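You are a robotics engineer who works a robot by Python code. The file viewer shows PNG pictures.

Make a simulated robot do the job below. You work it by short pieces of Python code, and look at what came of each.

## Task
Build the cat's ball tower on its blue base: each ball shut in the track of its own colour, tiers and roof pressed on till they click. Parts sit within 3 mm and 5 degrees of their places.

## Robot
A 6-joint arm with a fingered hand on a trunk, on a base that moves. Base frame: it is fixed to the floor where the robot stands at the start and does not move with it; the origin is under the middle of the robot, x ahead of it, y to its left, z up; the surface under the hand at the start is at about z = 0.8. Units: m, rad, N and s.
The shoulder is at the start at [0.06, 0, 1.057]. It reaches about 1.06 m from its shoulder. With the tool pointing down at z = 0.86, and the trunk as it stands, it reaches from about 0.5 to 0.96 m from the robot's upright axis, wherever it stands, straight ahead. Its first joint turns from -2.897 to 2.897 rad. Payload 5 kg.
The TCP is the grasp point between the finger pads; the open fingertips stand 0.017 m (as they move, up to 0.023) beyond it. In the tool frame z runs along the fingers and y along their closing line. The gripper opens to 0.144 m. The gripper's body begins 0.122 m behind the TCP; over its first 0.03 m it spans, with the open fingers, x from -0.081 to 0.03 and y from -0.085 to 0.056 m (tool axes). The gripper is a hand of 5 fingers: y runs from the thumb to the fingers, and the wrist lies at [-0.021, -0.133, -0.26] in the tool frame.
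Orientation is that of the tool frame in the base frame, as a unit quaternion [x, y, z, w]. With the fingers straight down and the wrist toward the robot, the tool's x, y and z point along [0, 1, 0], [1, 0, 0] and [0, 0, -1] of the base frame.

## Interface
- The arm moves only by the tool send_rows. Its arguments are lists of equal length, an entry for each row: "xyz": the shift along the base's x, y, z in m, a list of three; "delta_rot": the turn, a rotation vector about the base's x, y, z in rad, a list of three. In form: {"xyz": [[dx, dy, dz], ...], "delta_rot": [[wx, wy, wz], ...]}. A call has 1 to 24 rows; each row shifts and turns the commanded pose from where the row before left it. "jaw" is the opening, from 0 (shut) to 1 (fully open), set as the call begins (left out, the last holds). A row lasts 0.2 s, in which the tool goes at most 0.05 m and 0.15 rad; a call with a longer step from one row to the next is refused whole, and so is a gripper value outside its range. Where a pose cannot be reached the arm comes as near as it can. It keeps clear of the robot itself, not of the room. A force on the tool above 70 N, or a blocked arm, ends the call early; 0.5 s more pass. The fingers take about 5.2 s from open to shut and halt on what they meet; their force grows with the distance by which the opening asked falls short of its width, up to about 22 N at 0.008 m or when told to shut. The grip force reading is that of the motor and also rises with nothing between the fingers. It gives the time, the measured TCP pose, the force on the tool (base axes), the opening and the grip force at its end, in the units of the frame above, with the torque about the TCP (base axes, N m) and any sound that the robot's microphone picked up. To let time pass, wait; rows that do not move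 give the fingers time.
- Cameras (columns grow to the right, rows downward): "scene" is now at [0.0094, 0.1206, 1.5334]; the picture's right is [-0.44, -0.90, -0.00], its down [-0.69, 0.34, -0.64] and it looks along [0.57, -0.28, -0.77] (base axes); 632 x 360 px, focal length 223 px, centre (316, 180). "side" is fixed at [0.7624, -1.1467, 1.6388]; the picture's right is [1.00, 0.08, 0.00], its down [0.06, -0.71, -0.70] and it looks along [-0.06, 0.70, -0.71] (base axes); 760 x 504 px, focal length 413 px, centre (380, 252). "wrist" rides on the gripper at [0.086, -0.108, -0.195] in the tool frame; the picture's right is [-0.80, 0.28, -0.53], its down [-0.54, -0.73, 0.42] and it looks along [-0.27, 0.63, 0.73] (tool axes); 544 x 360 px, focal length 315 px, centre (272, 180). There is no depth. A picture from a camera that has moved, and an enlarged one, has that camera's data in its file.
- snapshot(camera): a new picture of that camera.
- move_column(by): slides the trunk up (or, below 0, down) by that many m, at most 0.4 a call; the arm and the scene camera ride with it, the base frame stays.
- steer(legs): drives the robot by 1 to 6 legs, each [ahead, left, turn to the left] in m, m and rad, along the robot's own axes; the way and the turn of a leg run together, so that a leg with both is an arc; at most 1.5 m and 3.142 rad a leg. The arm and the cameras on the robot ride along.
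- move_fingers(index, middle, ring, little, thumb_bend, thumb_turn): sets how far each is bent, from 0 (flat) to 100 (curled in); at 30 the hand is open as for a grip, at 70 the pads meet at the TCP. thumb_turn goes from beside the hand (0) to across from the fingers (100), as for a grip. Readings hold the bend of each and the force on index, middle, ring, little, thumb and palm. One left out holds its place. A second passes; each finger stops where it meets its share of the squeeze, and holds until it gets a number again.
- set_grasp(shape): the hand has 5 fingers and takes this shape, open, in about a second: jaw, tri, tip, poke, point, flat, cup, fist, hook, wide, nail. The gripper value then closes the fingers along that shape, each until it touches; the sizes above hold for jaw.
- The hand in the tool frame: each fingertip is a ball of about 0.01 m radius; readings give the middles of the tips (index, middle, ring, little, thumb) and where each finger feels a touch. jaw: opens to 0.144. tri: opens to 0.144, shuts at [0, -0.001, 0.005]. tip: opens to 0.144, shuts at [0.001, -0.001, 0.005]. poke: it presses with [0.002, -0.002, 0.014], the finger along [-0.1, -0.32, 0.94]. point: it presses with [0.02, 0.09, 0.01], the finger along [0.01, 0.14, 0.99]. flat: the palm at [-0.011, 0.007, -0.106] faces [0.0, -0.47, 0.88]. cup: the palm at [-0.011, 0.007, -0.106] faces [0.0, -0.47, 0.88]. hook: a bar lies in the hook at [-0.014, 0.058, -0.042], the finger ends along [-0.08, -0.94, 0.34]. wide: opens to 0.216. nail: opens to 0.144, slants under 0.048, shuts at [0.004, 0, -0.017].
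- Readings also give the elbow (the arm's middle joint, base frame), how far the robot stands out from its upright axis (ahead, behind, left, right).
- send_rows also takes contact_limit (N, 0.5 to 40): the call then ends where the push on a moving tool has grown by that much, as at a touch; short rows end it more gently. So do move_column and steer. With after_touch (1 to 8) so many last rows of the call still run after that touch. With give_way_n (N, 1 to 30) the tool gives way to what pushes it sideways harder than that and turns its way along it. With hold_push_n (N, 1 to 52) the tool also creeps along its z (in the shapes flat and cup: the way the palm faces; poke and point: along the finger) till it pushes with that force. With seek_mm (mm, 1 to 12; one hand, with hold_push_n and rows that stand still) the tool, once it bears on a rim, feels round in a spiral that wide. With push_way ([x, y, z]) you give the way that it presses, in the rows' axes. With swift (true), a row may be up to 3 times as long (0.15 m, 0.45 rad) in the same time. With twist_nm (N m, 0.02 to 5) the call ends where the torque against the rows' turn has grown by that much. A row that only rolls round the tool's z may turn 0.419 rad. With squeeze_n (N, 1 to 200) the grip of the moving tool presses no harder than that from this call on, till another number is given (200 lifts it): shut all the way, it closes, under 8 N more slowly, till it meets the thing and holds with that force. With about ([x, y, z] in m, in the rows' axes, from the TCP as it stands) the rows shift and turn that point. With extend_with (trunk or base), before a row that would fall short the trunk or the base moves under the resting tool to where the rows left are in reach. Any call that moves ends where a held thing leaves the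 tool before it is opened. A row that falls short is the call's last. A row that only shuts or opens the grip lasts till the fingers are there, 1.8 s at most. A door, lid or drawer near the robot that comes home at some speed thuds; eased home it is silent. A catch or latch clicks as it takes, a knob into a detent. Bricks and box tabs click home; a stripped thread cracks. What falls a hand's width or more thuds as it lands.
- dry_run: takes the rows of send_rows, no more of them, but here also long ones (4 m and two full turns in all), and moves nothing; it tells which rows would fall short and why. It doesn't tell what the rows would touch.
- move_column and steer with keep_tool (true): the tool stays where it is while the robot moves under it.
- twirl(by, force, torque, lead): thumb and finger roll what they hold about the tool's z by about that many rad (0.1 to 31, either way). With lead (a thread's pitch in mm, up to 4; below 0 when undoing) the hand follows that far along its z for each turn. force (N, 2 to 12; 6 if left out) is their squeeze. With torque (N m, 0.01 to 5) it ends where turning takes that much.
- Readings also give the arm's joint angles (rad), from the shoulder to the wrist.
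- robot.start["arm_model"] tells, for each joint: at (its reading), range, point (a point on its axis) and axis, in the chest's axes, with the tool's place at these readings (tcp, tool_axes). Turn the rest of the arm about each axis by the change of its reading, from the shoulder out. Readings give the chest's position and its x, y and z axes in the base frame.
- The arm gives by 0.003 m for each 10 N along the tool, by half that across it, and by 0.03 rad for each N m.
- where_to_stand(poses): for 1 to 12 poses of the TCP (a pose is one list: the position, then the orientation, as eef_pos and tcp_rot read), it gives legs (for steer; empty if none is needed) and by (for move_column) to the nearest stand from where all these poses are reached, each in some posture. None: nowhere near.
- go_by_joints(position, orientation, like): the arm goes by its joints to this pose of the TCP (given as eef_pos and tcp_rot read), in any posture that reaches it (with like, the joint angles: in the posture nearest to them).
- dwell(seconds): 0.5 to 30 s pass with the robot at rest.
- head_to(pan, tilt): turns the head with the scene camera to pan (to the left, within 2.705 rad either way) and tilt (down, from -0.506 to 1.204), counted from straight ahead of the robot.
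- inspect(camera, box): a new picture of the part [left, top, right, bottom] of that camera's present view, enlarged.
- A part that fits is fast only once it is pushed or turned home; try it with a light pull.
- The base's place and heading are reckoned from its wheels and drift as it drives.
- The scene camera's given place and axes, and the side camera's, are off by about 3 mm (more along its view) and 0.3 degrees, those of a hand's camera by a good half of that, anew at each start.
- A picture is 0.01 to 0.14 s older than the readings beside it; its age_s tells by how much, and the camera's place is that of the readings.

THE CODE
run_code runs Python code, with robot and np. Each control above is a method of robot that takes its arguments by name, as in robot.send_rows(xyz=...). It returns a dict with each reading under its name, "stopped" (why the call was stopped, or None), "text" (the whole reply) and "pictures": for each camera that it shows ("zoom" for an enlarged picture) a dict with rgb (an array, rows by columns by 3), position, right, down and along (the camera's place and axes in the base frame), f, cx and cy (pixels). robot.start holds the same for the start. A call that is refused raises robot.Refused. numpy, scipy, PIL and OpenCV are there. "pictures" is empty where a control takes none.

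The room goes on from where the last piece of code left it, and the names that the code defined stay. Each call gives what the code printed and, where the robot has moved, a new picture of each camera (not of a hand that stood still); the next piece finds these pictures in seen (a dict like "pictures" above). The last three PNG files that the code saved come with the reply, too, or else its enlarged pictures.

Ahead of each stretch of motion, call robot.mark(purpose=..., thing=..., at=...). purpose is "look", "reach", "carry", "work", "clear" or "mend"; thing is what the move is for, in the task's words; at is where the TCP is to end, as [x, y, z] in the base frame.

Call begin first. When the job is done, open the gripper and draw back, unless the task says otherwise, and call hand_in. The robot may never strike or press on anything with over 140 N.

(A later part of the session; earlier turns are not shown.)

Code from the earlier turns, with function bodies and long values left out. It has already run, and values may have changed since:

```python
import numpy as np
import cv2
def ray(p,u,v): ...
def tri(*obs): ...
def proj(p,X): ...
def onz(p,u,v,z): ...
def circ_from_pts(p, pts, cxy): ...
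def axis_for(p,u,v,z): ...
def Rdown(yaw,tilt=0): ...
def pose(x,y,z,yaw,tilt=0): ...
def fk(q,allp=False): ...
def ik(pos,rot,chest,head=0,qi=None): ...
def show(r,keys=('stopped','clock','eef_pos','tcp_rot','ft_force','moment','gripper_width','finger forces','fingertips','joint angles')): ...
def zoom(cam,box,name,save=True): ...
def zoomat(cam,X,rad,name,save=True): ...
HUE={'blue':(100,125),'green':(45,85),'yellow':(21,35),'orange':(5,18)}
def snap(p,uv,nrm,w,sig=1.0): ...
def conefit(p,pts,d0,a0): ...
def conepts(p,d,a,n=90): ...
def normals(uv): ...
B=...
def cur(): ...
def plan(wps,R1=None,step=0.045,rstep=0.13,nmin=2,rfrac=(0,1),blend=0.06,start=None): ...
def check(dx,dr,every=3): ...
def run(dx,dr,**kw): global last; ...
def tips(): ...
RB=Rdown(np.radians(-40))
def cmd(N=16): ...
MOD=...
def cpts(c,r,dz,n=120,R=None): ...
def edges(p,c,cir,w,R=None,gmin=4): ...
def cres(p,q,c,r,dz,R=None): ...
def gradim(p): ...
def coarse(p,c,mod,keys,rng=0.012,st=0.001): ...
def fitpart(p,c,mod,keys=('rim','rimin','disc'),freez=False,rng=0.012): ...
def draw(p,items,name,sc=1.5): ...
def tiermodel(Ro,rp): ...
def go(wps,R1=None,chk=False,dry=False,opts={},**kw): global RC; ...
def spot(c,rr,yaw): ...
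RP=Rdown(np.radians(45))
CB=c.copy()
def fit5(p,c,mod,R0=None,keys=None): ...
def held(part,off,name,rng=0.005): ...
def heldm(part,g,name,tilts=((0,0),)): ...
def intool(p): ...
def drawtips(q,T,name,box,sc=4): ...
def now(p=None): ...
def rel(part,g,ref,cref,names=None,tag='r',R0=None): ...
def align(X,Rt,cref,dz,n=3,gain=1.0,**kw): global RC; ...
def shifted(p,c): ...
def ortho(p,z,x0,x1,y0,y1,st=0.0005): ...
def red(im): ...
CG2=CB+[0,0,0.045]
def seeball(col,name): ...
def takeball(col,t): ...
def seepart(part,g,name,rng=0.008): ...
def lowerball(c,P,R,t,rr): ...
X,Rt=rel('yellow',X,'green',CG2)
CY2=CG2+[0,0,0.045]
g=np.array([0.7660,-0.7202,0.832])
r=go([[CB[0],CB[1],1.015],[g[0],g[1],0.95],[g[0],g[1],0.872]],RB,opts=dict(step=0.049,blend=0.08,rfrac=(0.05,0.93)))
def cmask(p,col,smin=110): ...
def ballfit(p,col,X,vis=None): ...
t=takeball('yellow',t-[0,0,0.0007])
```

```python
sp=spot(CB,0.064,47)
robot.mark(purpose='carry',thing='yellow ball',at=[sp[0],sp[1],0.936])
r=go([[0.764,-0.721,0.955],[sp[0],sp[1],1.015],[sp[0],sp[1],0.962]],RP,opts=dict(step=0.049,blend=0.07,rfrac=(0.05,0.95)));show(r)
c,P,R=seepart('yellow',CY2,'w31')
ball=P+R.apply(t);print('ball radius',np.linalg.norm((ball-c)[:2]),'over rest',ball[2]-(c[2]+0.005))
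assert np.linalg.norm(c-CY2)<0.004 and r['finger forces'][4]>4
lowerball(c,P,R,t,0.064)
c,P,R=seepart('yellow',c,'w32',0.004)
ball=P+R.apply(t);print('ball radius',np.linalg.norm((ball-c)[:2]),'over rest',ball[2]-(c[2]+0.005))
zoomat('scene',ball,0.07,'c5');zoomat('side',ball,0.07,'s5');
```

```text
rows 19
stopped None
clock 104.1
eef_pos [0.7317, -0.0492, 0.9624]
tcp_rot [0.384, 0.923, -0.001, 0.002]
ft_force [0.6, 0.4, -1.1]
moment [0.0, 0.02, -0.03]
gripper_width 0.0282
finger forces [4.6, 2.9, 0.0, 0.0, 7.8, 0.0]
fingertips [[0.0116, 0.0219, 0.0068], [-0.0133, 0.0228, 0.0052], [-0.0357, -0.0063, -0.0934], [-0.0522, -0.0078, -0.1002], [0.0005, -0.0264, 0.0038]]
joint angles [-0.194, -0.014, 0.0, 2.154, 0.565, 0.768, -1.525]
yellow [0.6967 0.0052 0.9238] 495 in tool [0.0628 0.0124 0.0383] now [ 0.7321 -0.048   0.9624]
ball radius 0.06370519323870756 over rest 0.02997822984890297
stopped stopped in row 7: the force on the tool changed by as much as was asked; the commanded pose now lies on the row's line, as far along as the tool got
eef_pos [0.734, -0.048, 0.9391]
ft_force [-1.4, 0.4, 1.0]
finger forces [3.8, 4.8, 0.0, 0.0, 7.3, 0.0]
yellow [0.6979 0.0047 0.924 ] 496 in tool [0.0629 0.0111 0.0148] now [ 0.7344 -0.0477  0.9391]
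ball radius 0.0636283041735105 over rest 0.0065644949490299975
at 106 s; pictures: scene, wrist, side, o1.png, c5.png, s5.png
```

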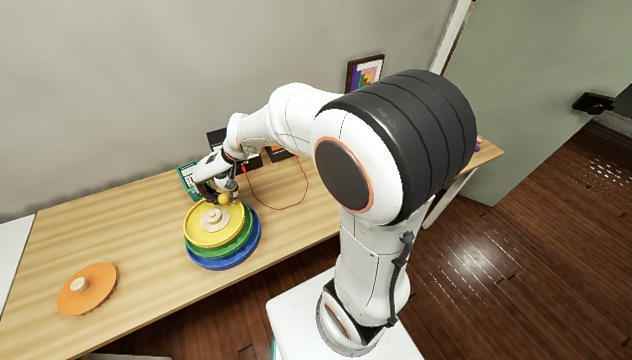

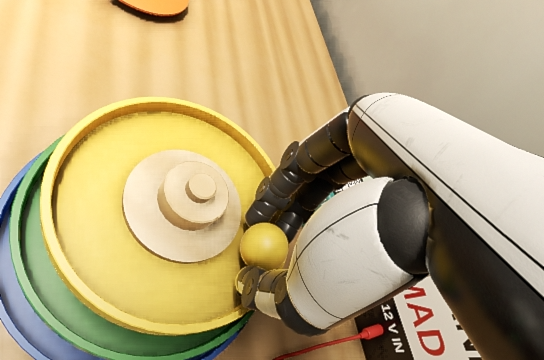

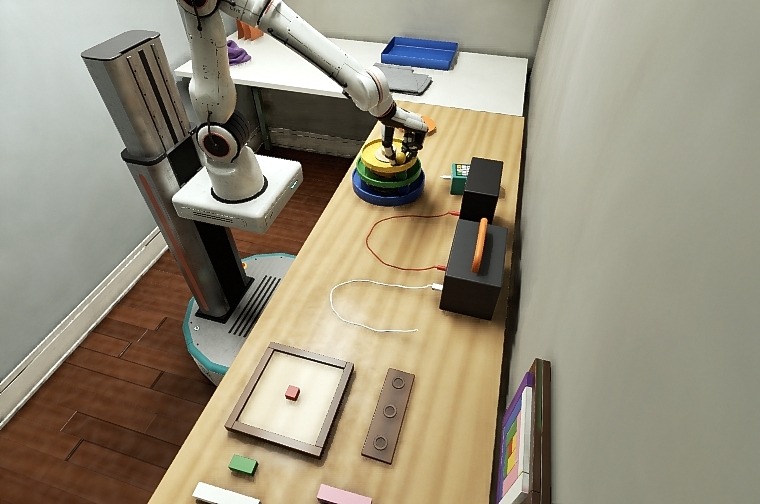

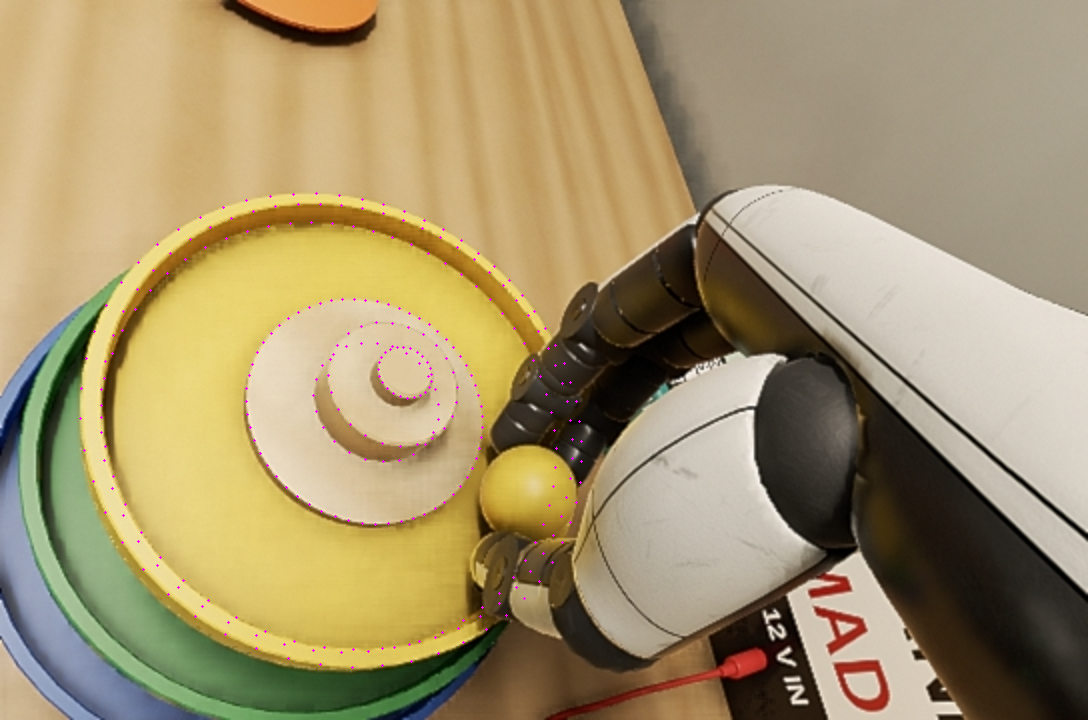

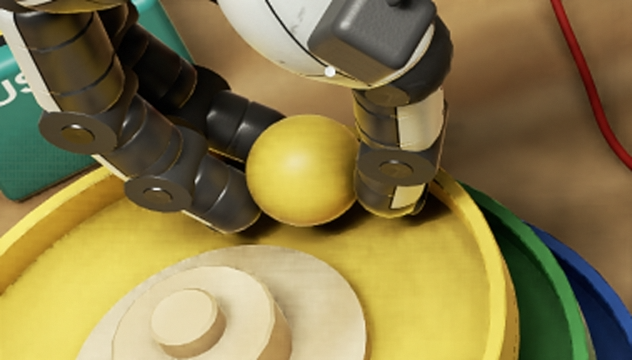

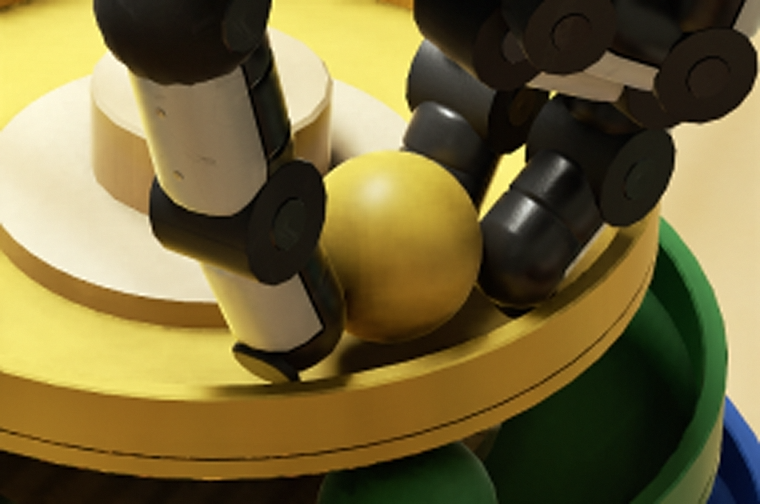

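```python
rows=R.apply([[0.0025,-0.002,0.0],[0.0003,0,0.0017],[0,0,0.0017],[0,0,0.0012]])
r=run(rows,np.zeros((4,3)),contact_limit=3);show(r,('stopped','eef_pos','ft_force','finger forces'))
c,P,R=seepart('yellow',c,'w32',0.004)
ball=P+R.apply(t);print('ball radius',np.linalg.norm((ball-c)[:2]),'over rest',ball[2]-(c[2]+0.005))
zoomat('scene',ball,0.07,'c5');zoomat('side',ball,0.07,'s5');
```

```text
stopped None
eef_pos [0.7312, -0.0484, 0.936]
ft_force [0.1, 0.8, 1.7]
finger forces [5.7, 3.1, 0.1, 0.1, 9.3, 0.0]
yellow [0.6965 0.0042 0.9232] 497 in tool [0.0611 0.0135 0.0107] now [ 0.7297 -0.0487  0.9341]
ball radius 0.06228949475213336 over rest 0.002322515125624758
at 107 s; pictures: scene, wrist, side, o1.png, c5.png, s5.png
```

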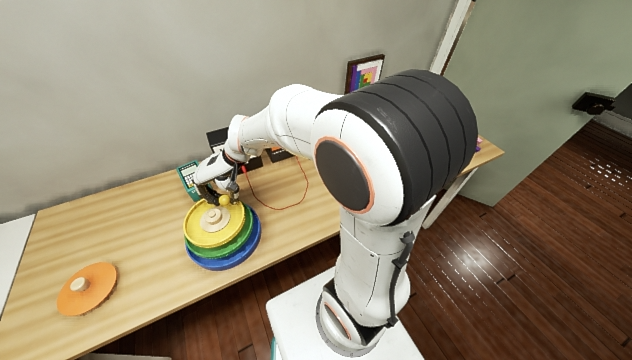

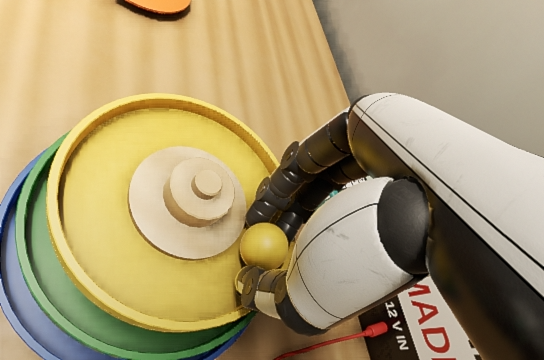

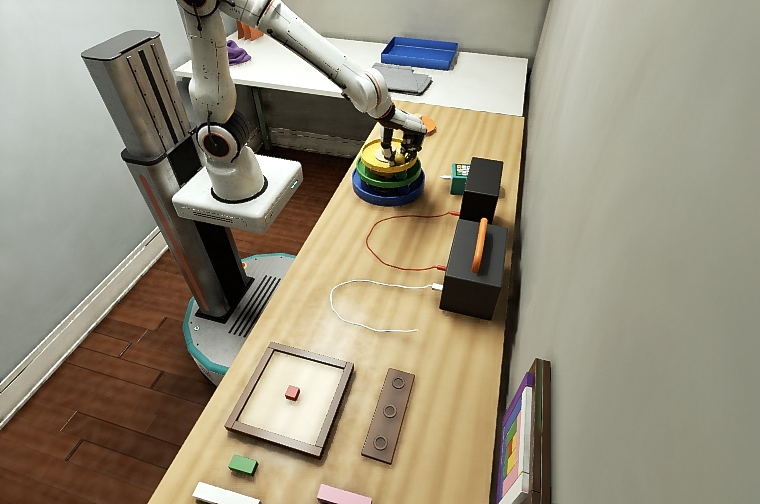

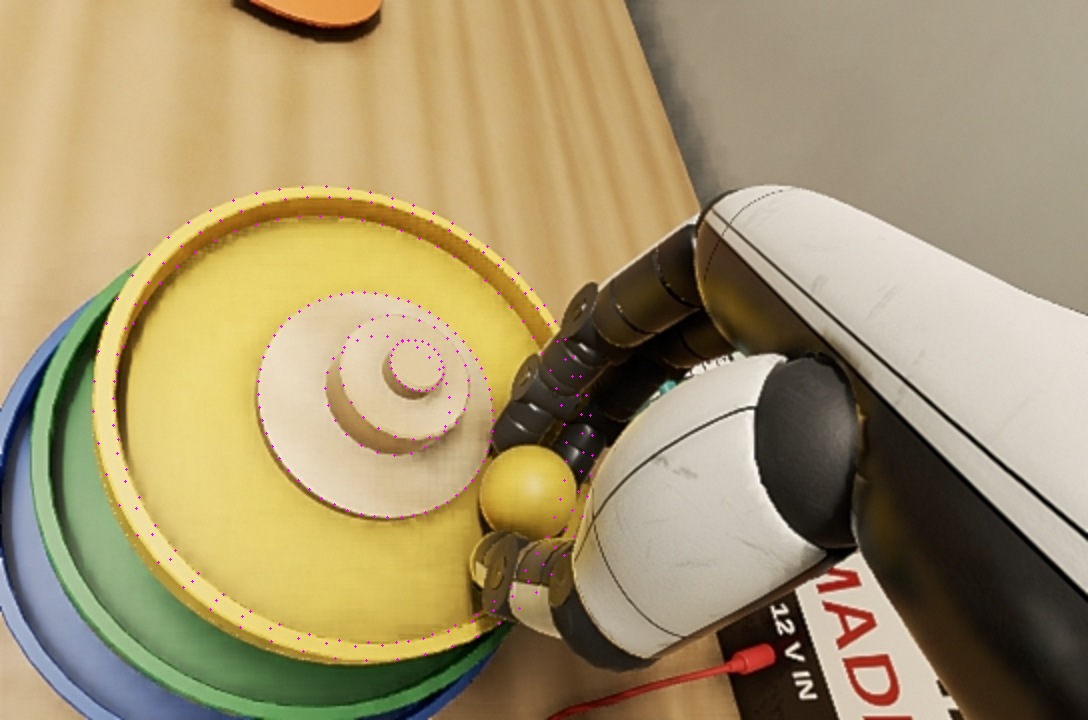

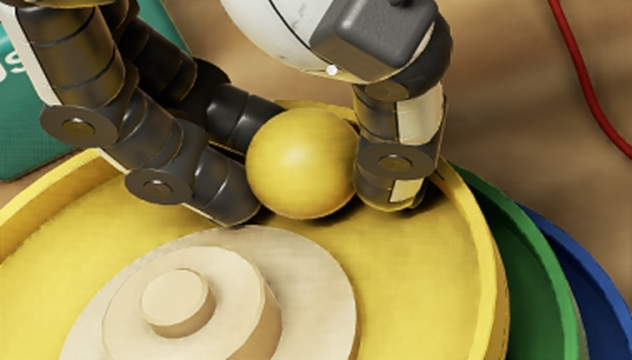

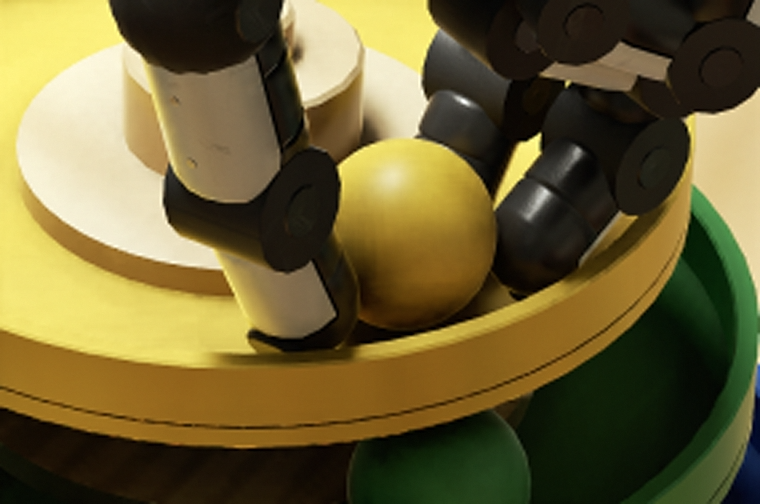

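```python
robot.mark(purpose='clear',thing='yellow ball',at=[sp[0],sp[1],0.968])
r=run([[0,0,0],[0,0,0.0015],[0,0,0.004],[0,0,0.009],[0,0,0.018]],np.zeros((5,3)),jaw=0.265);show(r,('stopped','eef_pos','ft_force','gripper_width','finger forces','heard'))
assert max(r['finger forces'])<1
CR=np.array([0.7858,0.3995,0.815]);RR_=Rdown(np.radians(55))
robot.mark(purpose='reach',thing='roof',at=[CR[0],CR[1],0.847])
r=go([[sp[0],sp[1],1.005],[0.75,0.14,0.995],[CR[0],CR[1],0.94],[CR[0],CR[1],0.89]],RR_,chk=True,jaw=0.40,opts=dict(step=0.049,blend=0.07));show(r)
MOD['roof']={'rim':[0.074,0,'all'],'knobbot':[0.018,0.0212,'near'],'neck':[0.0145,0.0092,'near']}
c,P,R=seepart('roof',CR,'w33')
zoomat('side',CY2,0.13,'s5');
```

```text
stopped None
eef_pos [0.7332, -0.0466, 0.9664]
ft_force [0.5, 0.4, 0.1]
gripper_width 0.037
finger forces [0.0, 0.0, 0.0, 0.0, 0.1, 0.0]
heard None
0 [ 0.7343 -0.0468  0.9794] [-0.2  -0.03  2.13  0.52  0.81 -1.49] 0.0
3 [0.7463 0.0655 0.9984] [-0.45  0.03  2.01  0.41  0.72 -1.17] 0.0
6 [0.7623 0.2099 0.9799] [-0.71  0.24  1.8   0.28  0.61 -0.84] 0.0
9 [0.7819 0.3518 0.9491] [-0.89  0.54  1.45  0.11  0.62 -0.58] 0.0
12 [0.7887 0.401  0.8894] [-0.94  0.71  1.33  0.13  0.56 -0.56] 0.0
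rows 13
stopped None
clock 112.7
eef_pos [0.7869, 0.399, 0.8906]
tcp_rot [0.304, 0.953, -0.001, -0.001]
ft_force [0.1, -1.0, -0.4]
moment [0.01, 0.0, 0.02]
gripper_width 0.056
finger forces [0.0, 0.1, 0.1, 0.0, 0.0, 0.0]
fingertips [[0.0116, 0.0377, 0.0062], [-0.013, 0.039, 0.0062], [-0.0347, -0.0103, -0.0785], [-0.0511, -0.0116, -0.0884], [0.0003, -0.0396, 0.0045]]
joint angles [-0.939, 0.698, 0.0, 1.34, 0.14, 0.564, -0.574]
roof [0.7877 0.3981 0.8137] 152 in tool [-0.0007  0.0003  0.0762] now [0.7873 0.3986 0.8899]
at 113 s; pictures: scene, wrist, side, o1.png, s5.png
```

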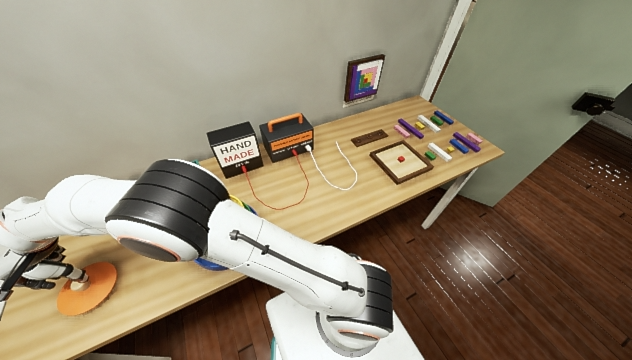

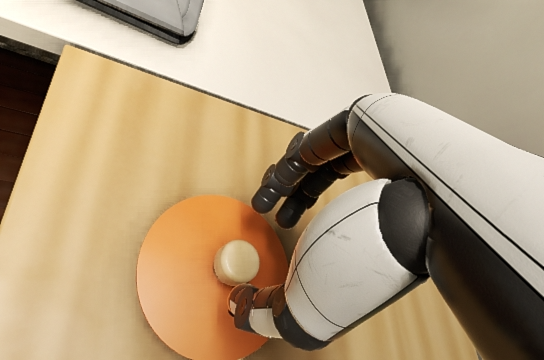

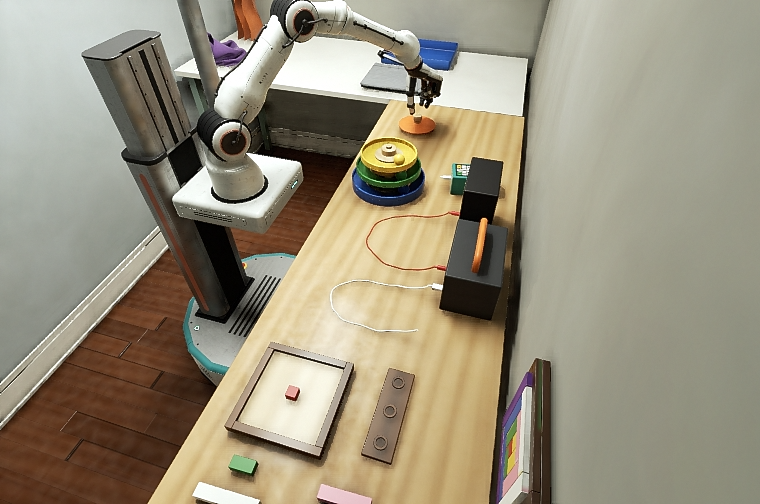

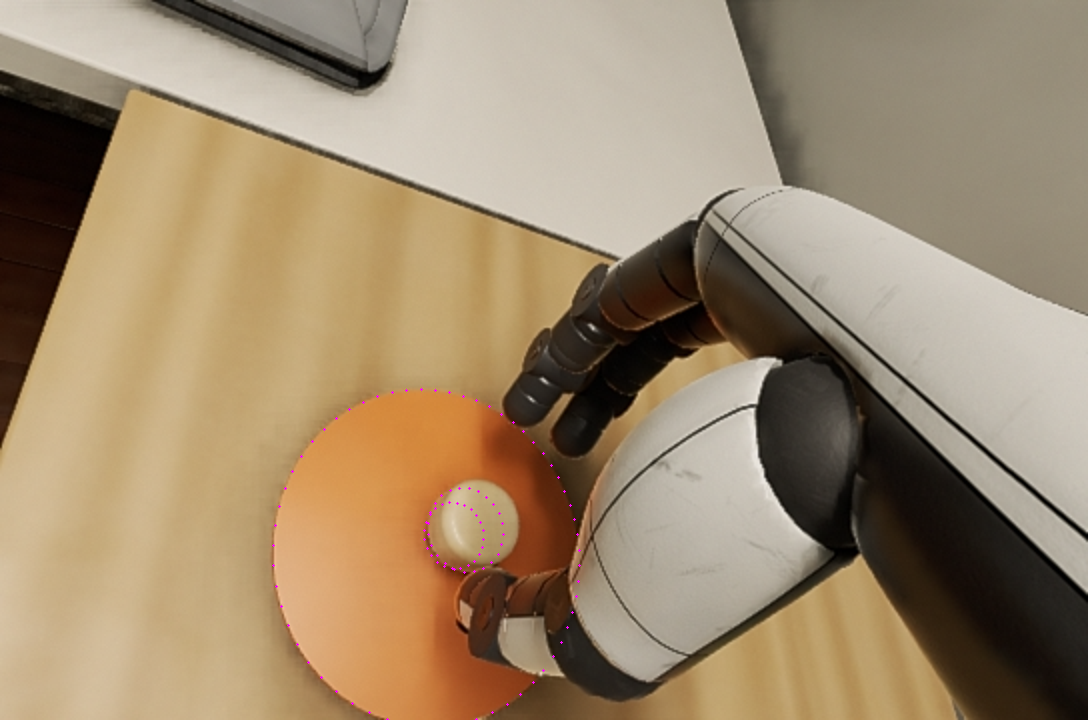

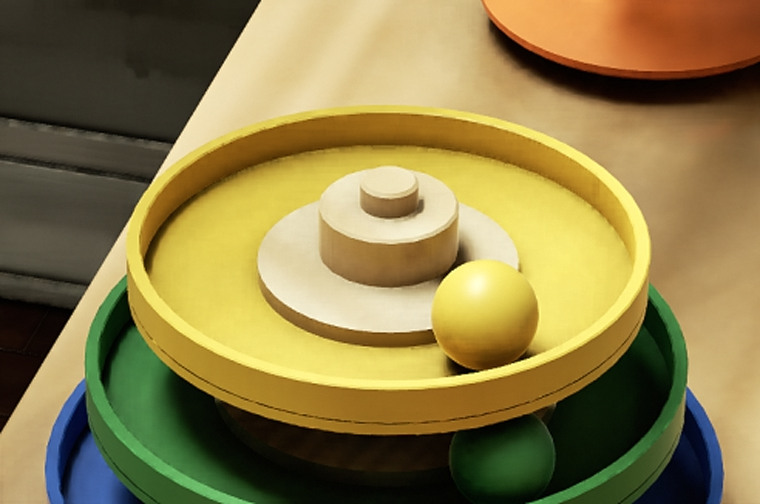

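```python
RH=np.array([0.0,0.0007,0.031])
d=c-(P+R.apply(RH))
r=run(np.outer([0.3,0.38,0.22,0.1],d),np.zeros((4,3)));show(r,('stopped','eef_pos','ft_force','finger forces'))
c,P,R=seepart('roof',c,'w34',0.004)
zoomat('side',c+[0,0,0.025],0.07,'s5');
```

```text
stopped None
eef_pos [0.7859, 0.3966, 0.8439]
ft_force [-0.3, -0.3, -0.4]
finger forces [0.0, 0.0, 0.0, 0.1, 0.0, 0.0]
roof [0.7861 0.3975 0.8127] 160 in tool [-0.001   0.0019  0.0303] now [0.7842 0.3967 0.843 ]
at 115 s; pictures: scene, wrist, side, o1.png, s5.png
```

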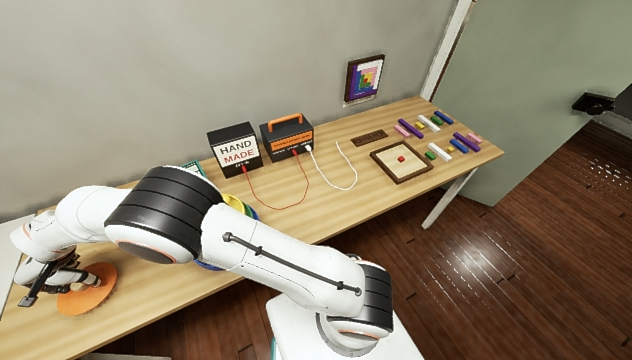

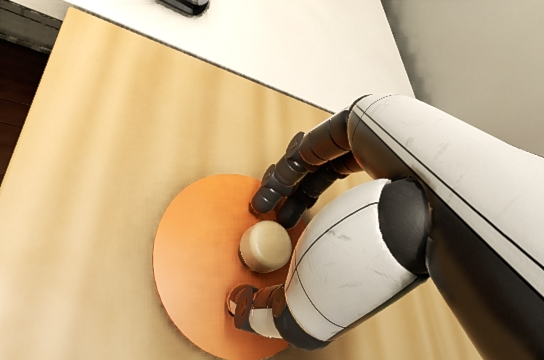

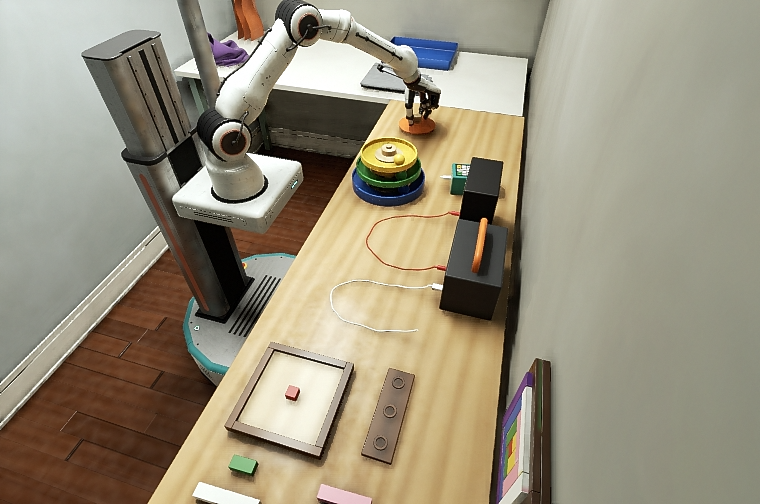

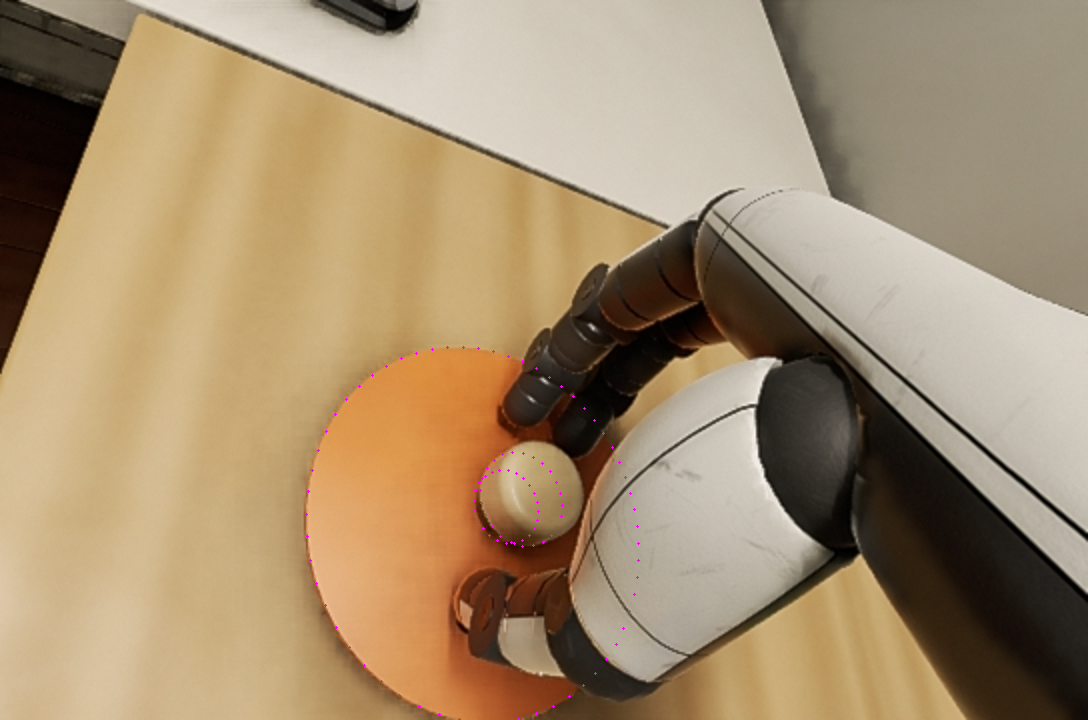

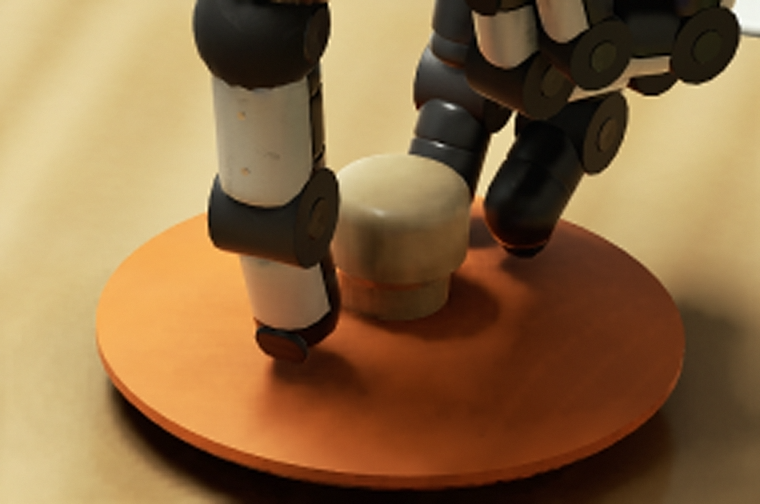

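```python
d=c-(P+R.apply(RH))
r=run([d*0.8]+[[0,0,0]]*6,np.zeros((7,3)),jaw=0.13,squeeze_n=11);show(r,('stopped','eef_pos','ft_force','gripper_width','finger forces','fingertips','touch'))
assert r['finger forces'][4]>6 and min(r['finger forces'][:2])>2
robot.mark(purpose='carry',thing='roof',at=[CB[0],CB[1],0.988])
r=run([[0,0,0.002]]*2+[[0,0,0.003],[0,0,0.005],[0,0,0.008]],np.zeros((5,3)));show(r,('stopped','eef_pos','ft_force','finger forces','fingertips','touch'))
c,P,R=seepart('roof',c+[0,0,0.02],'w35',0.004)
zoomat('side',c+[0,0,0.025],0.07,'s5');
```

```text
stopped None
eef_pos [0.7866, 0.3989, 0.845]
ft_force [-0.9, 0.6, 0.5]
gripper_width 0.0263
finger forces [5.2, 4.6, 0.1, 0.1, 9.9, 0.0]
fingertips [[0.0129, 0.0213, 0.0062], [-0.0123, 0.0223, 0.0058], [-0.0347, -0.0092, -0.0896], [-0.0515, -0.0091, -0.0978], [-0.0006, -0.0267, 0.0045]]
touch [[0.0088, 0.0147, 0.0071], [-0.0093, 0.0151, 0.0074], None, None, [-0.0005, -0.0177, 0.0046]]
stopped None
eef_pos [0.7855, 0.3989, 0.8653]
ft_force [-0.5, -0.1, -1.3]
finger forces [5.1, 4.6, 0.0, 0.0, 9.8, 0.1]
fingertips [[0.0129, 0.0213, 0.0062], [-0.0123, 0.0223, 0.0058], [-0.035, -0.007, -0.093], [-0.0512, -0.0061, -0.1001], [-0.0006, -0.0267, 0.0045]]
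touch [[0.0092, 0.0151, 0.0072], [-0.0094, 0.0153, 0.0071], None, None, [-0.0013, -0.0191, 0.0046]]
roof [0.7862 0.3973 0.8335] 134 in tool [-0.0006  0.0001  0.0305] now [0.7857 0.3976 0.864 ]
at 118 s; pictures: scene, wrist, side, o1.png, s5.png
```

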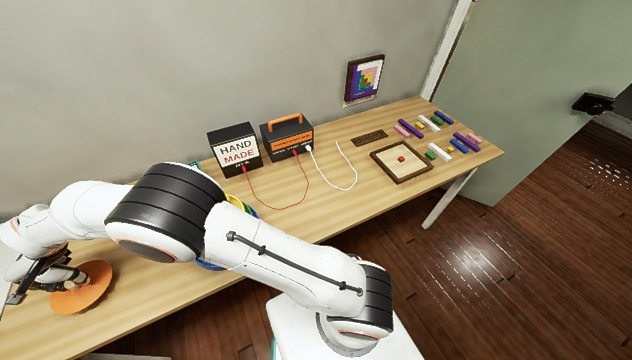

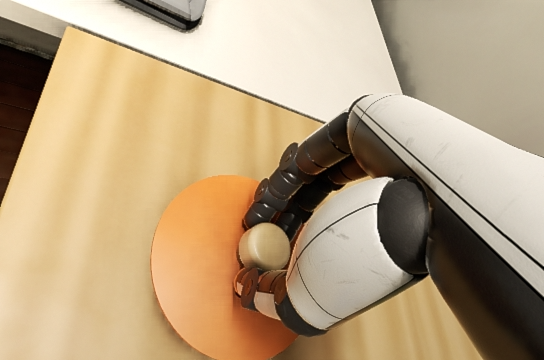

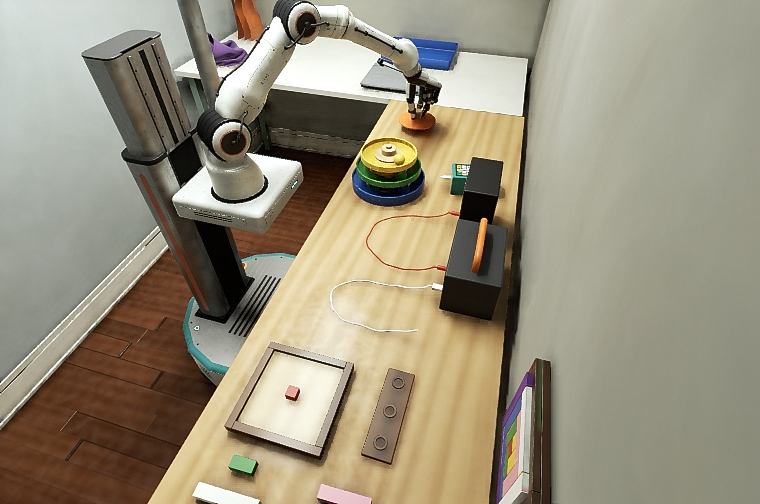

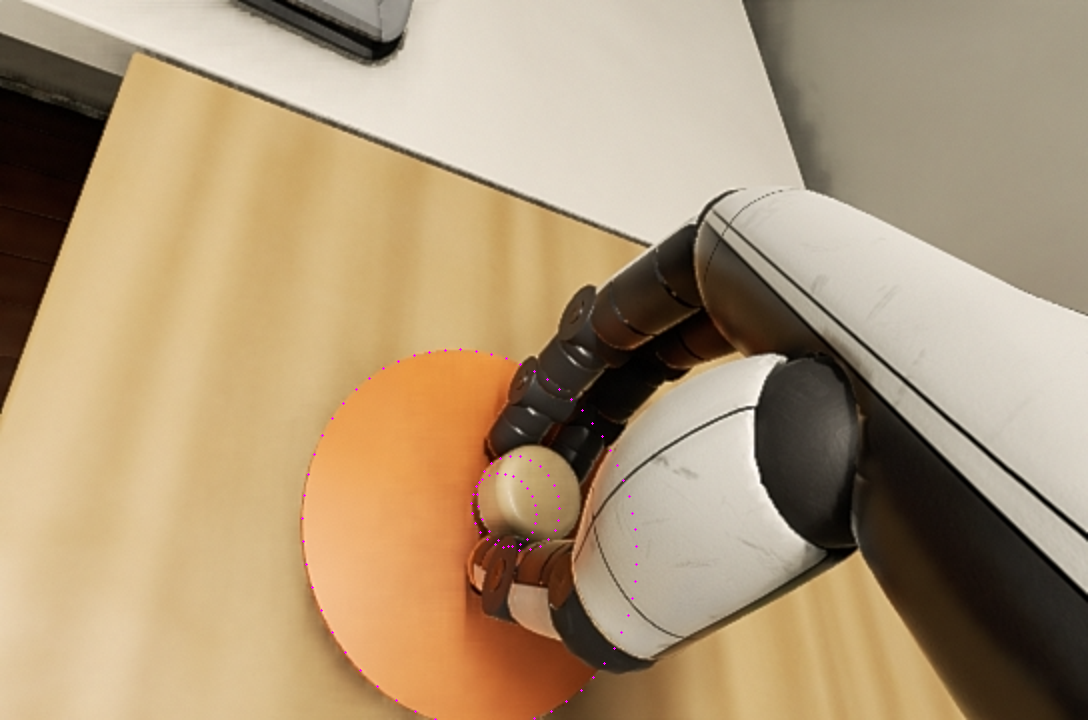

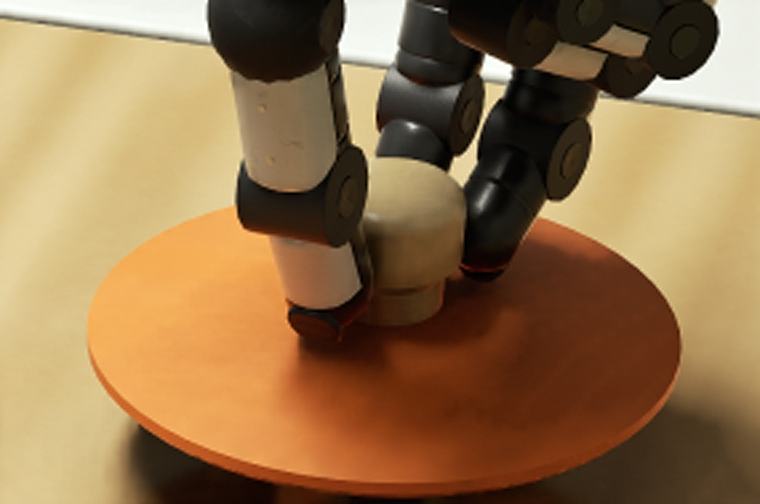

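```python
r=go([[0.775,0.35,1.03],[CB[0],CB[1]-0.001,1.035],[CB[0],CB[1]-0.001,1.010]],RP,chk=True,opts=dict(step=0.04,blend=0.1));show(r)
P,R=now()
X,Rt=rel('roof',P+R.apply([0.001,0.001,0.029]),'yellow',CY2)
```

```text
0 [0.7848 0.396  0.875 ] [-0.94  0.71  1.37  0.17  0.52 -0.58] 0.0
3 [0.7777 0.3657 0.9659] [-0.91  0.54  1.41  0.06  0.66 -0.53] 0.0
6 [0.7578 0.2782 1.0286] [-0.82  0.29  1.62  0.08  0.73 -0.61] 0.0
9 [0.7328 0.1672 1.0323] [-0.67  0.06  1.89  0.21  0.72 -0.82] 0.0
12 [0.7077 0.0561 1.0328] [-0.45 -0.12  2.08  0.32  0.79 -1.09] 0.0
15 [0.6958 0.0029 1.0096] [-0.33 -0.16  2.18  0.41  0.79 -1.26] 0.0
rows 16
stopped None
clock 121.9
eef_pos [0.6966, 0.0023, 1.0108]
tcp_rot [0.383, 0.924, -0.003, -0.001]
ft_force [-0.2, 0.3, -2.0]
moment [-0.02, 0.0, 0.01]
gripper_width 0.0272
finger forces [5.4, 4.7, 0.1, 0.1, 10.2, 0.0]
fingertips [[0.0129, 0.0213, 0.0062], [-0.0123, 0.0223, 0.0058], [-0.0367, -0.0075, -0.0931], [-0.0512, -0.0061, -0.1001], [-0.0006, -0.0267, 0.0045]]
joint angles [-0.333, -0.159, 0.0, 2.175, 0.401, 0.799, -1.257]
s_r ref [0.6993 0.0049 0.9258] 150 | part-ref [-0.0014 -0.0043  0.0565] tilt [-0.2005  0.9043] 154
c_r ref [0.6981 0.0081 0.9258] 154 | part-ref [-0.0022 -0.0022  0.0559] tilt [0.0711 0.6402] 158
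w_r ref [0.6969 0.0045 0.9258] 90 | part-ref [-0.0015 -0.0021  0.056 ] tilt [-0.4455  0.9131] 125
rel [-0.0014 -0.0021  0.0553] [0.0001, 0.0002, 0.0003] two [-0.0015 -0.0021  0.0552] [0.0, 0.0] tilt [-0.1916  0.8192  0.    ]
at 122 s; pictures: scene, wrist, side, o_s.png, o_c.png, o_w.png
```

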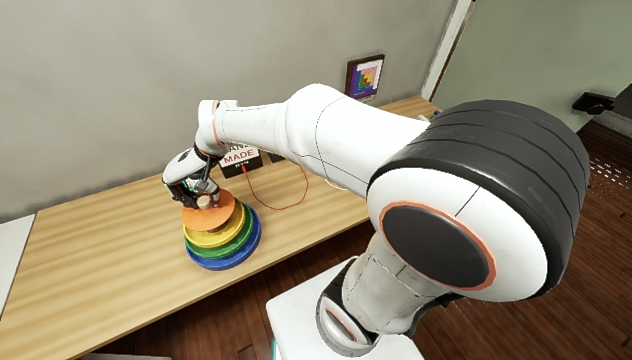

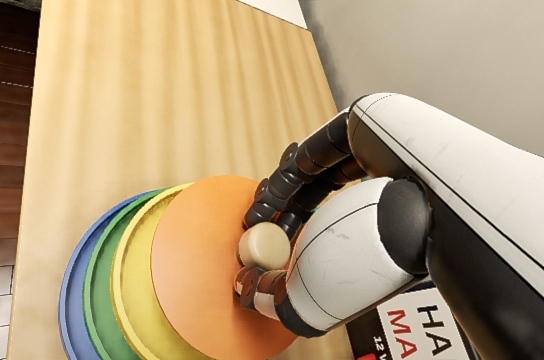

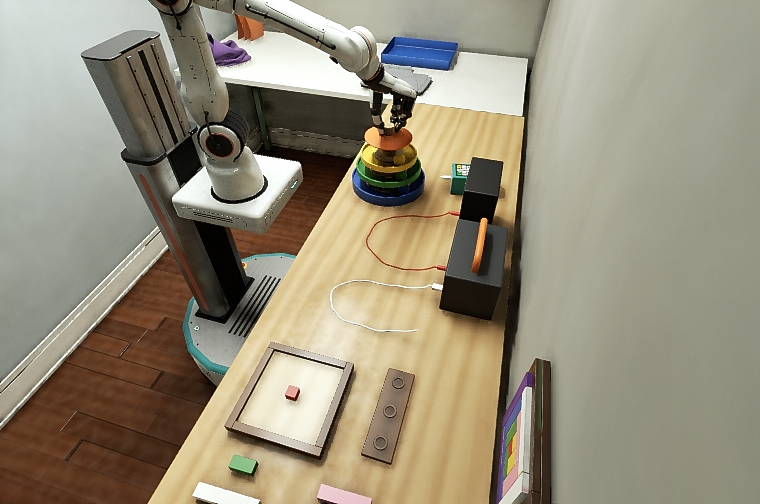

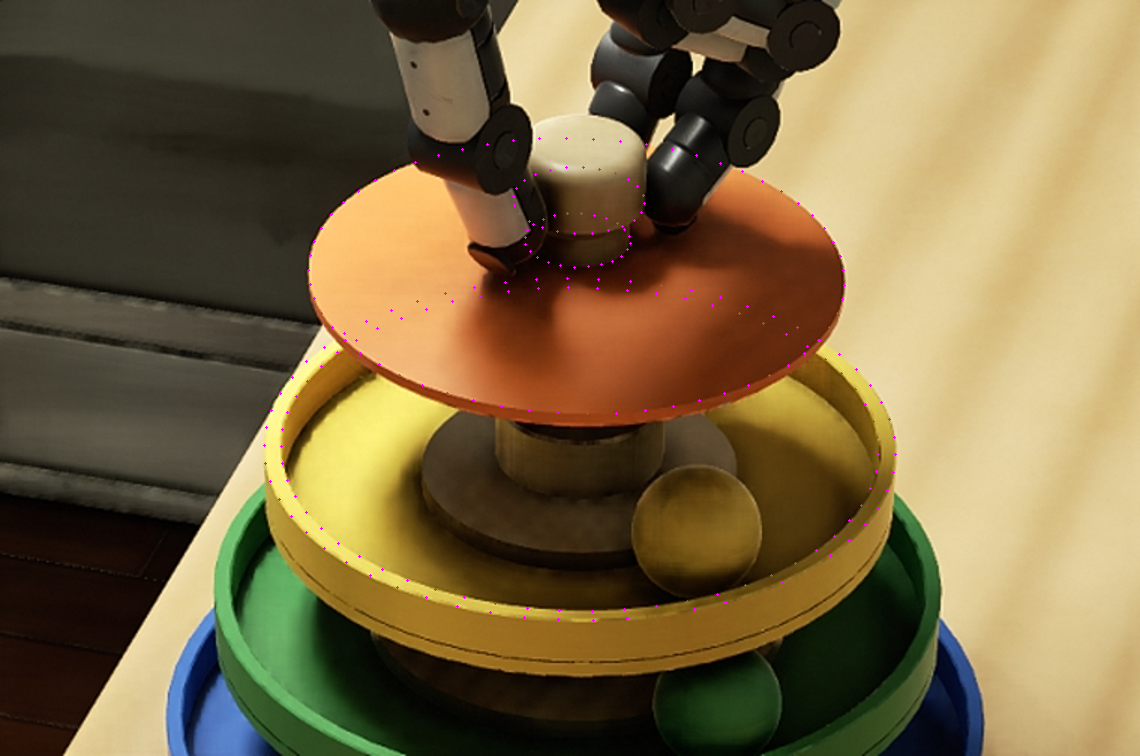

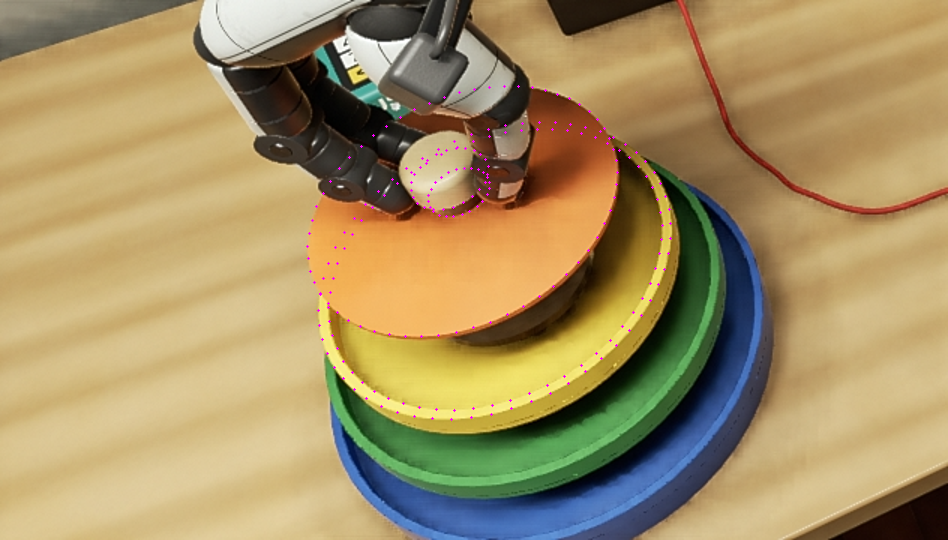

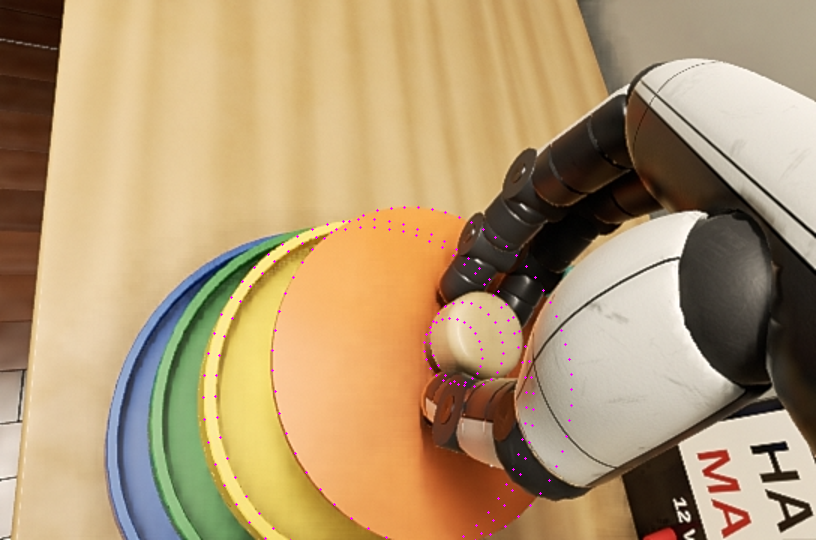

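```python
r=align(X,Rt,CY2,0.043,gain=0.8);show(r,('stopped','eef_pos','ft_force','finger forces'))
X,Rt=rel('roof',CY2+[0,0,0.043],'yellow',CY2)
X,Rt=rel('roof',X,'yellow',CY2)
```

```text
moved [ 0.0011  0.002  -0.0123] [ 0.1533 -0.6553 -0.    ]
stopped None
eef_pos [0.6988, 0.0056, 0.9984]
ft_force [-1.1, -0.8, -1.2]
finger forces [5.4, 4.6, 0.1, 0.0, 10.3, 0.0]
s_r ref [0.6993 0.0048 0.9258] 143 | part-ref [ 0.0021 -0.0017  0.0448] tilt [0.2371 0.079 ] 149
c_r ref [0.698  0.008  0.9258] 156 | part-ref [0.0006 0.0005 0.0453] tilt [ 0.644  -0.1542] 149
w_r ref [0.6959 0.0064 0.9258] 98 | part-ref [0.0023 0.0009 0.0437] tilt [-0.0546 -0.7034] 126
rel [0.0022 0.0008 0.0435] [0.0002, 0.0001, 0.0003] two [0.0021 0.0006 0.0435] [0.0001, 0.0001] tilt [ 0.2755 -0.2595  0.    ]
s_r ref [0.6993 0.0048 0.9258] 141 | part-ref [ 0.0021 -0.0018  0.0449] tilt [0.253  0.0673] 158
c_r ref [0.698  0.0081 0.9258] 155 | part-ref [0.0006 0.0005 0.0452] tilt [ 0.6485 -0.1625] 149
w_r ref [0.6959 0.0064 0.9258] 95 | part-ref [0.0022 0.0009 0.0438] tilt [-0.0444 -0.4893] 128
rel [0.0022 0.0008 0.0435] [0.0002, 0.0001, 0.0003] two [0.002  0.0006 0.0435] [0.0001, 0.0001] tilt [ 0.2857 -0.1948  0.    ]
at 123 s; pictures: scene, wrist, side, o_s.png, o_c.png, o_w.png
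```

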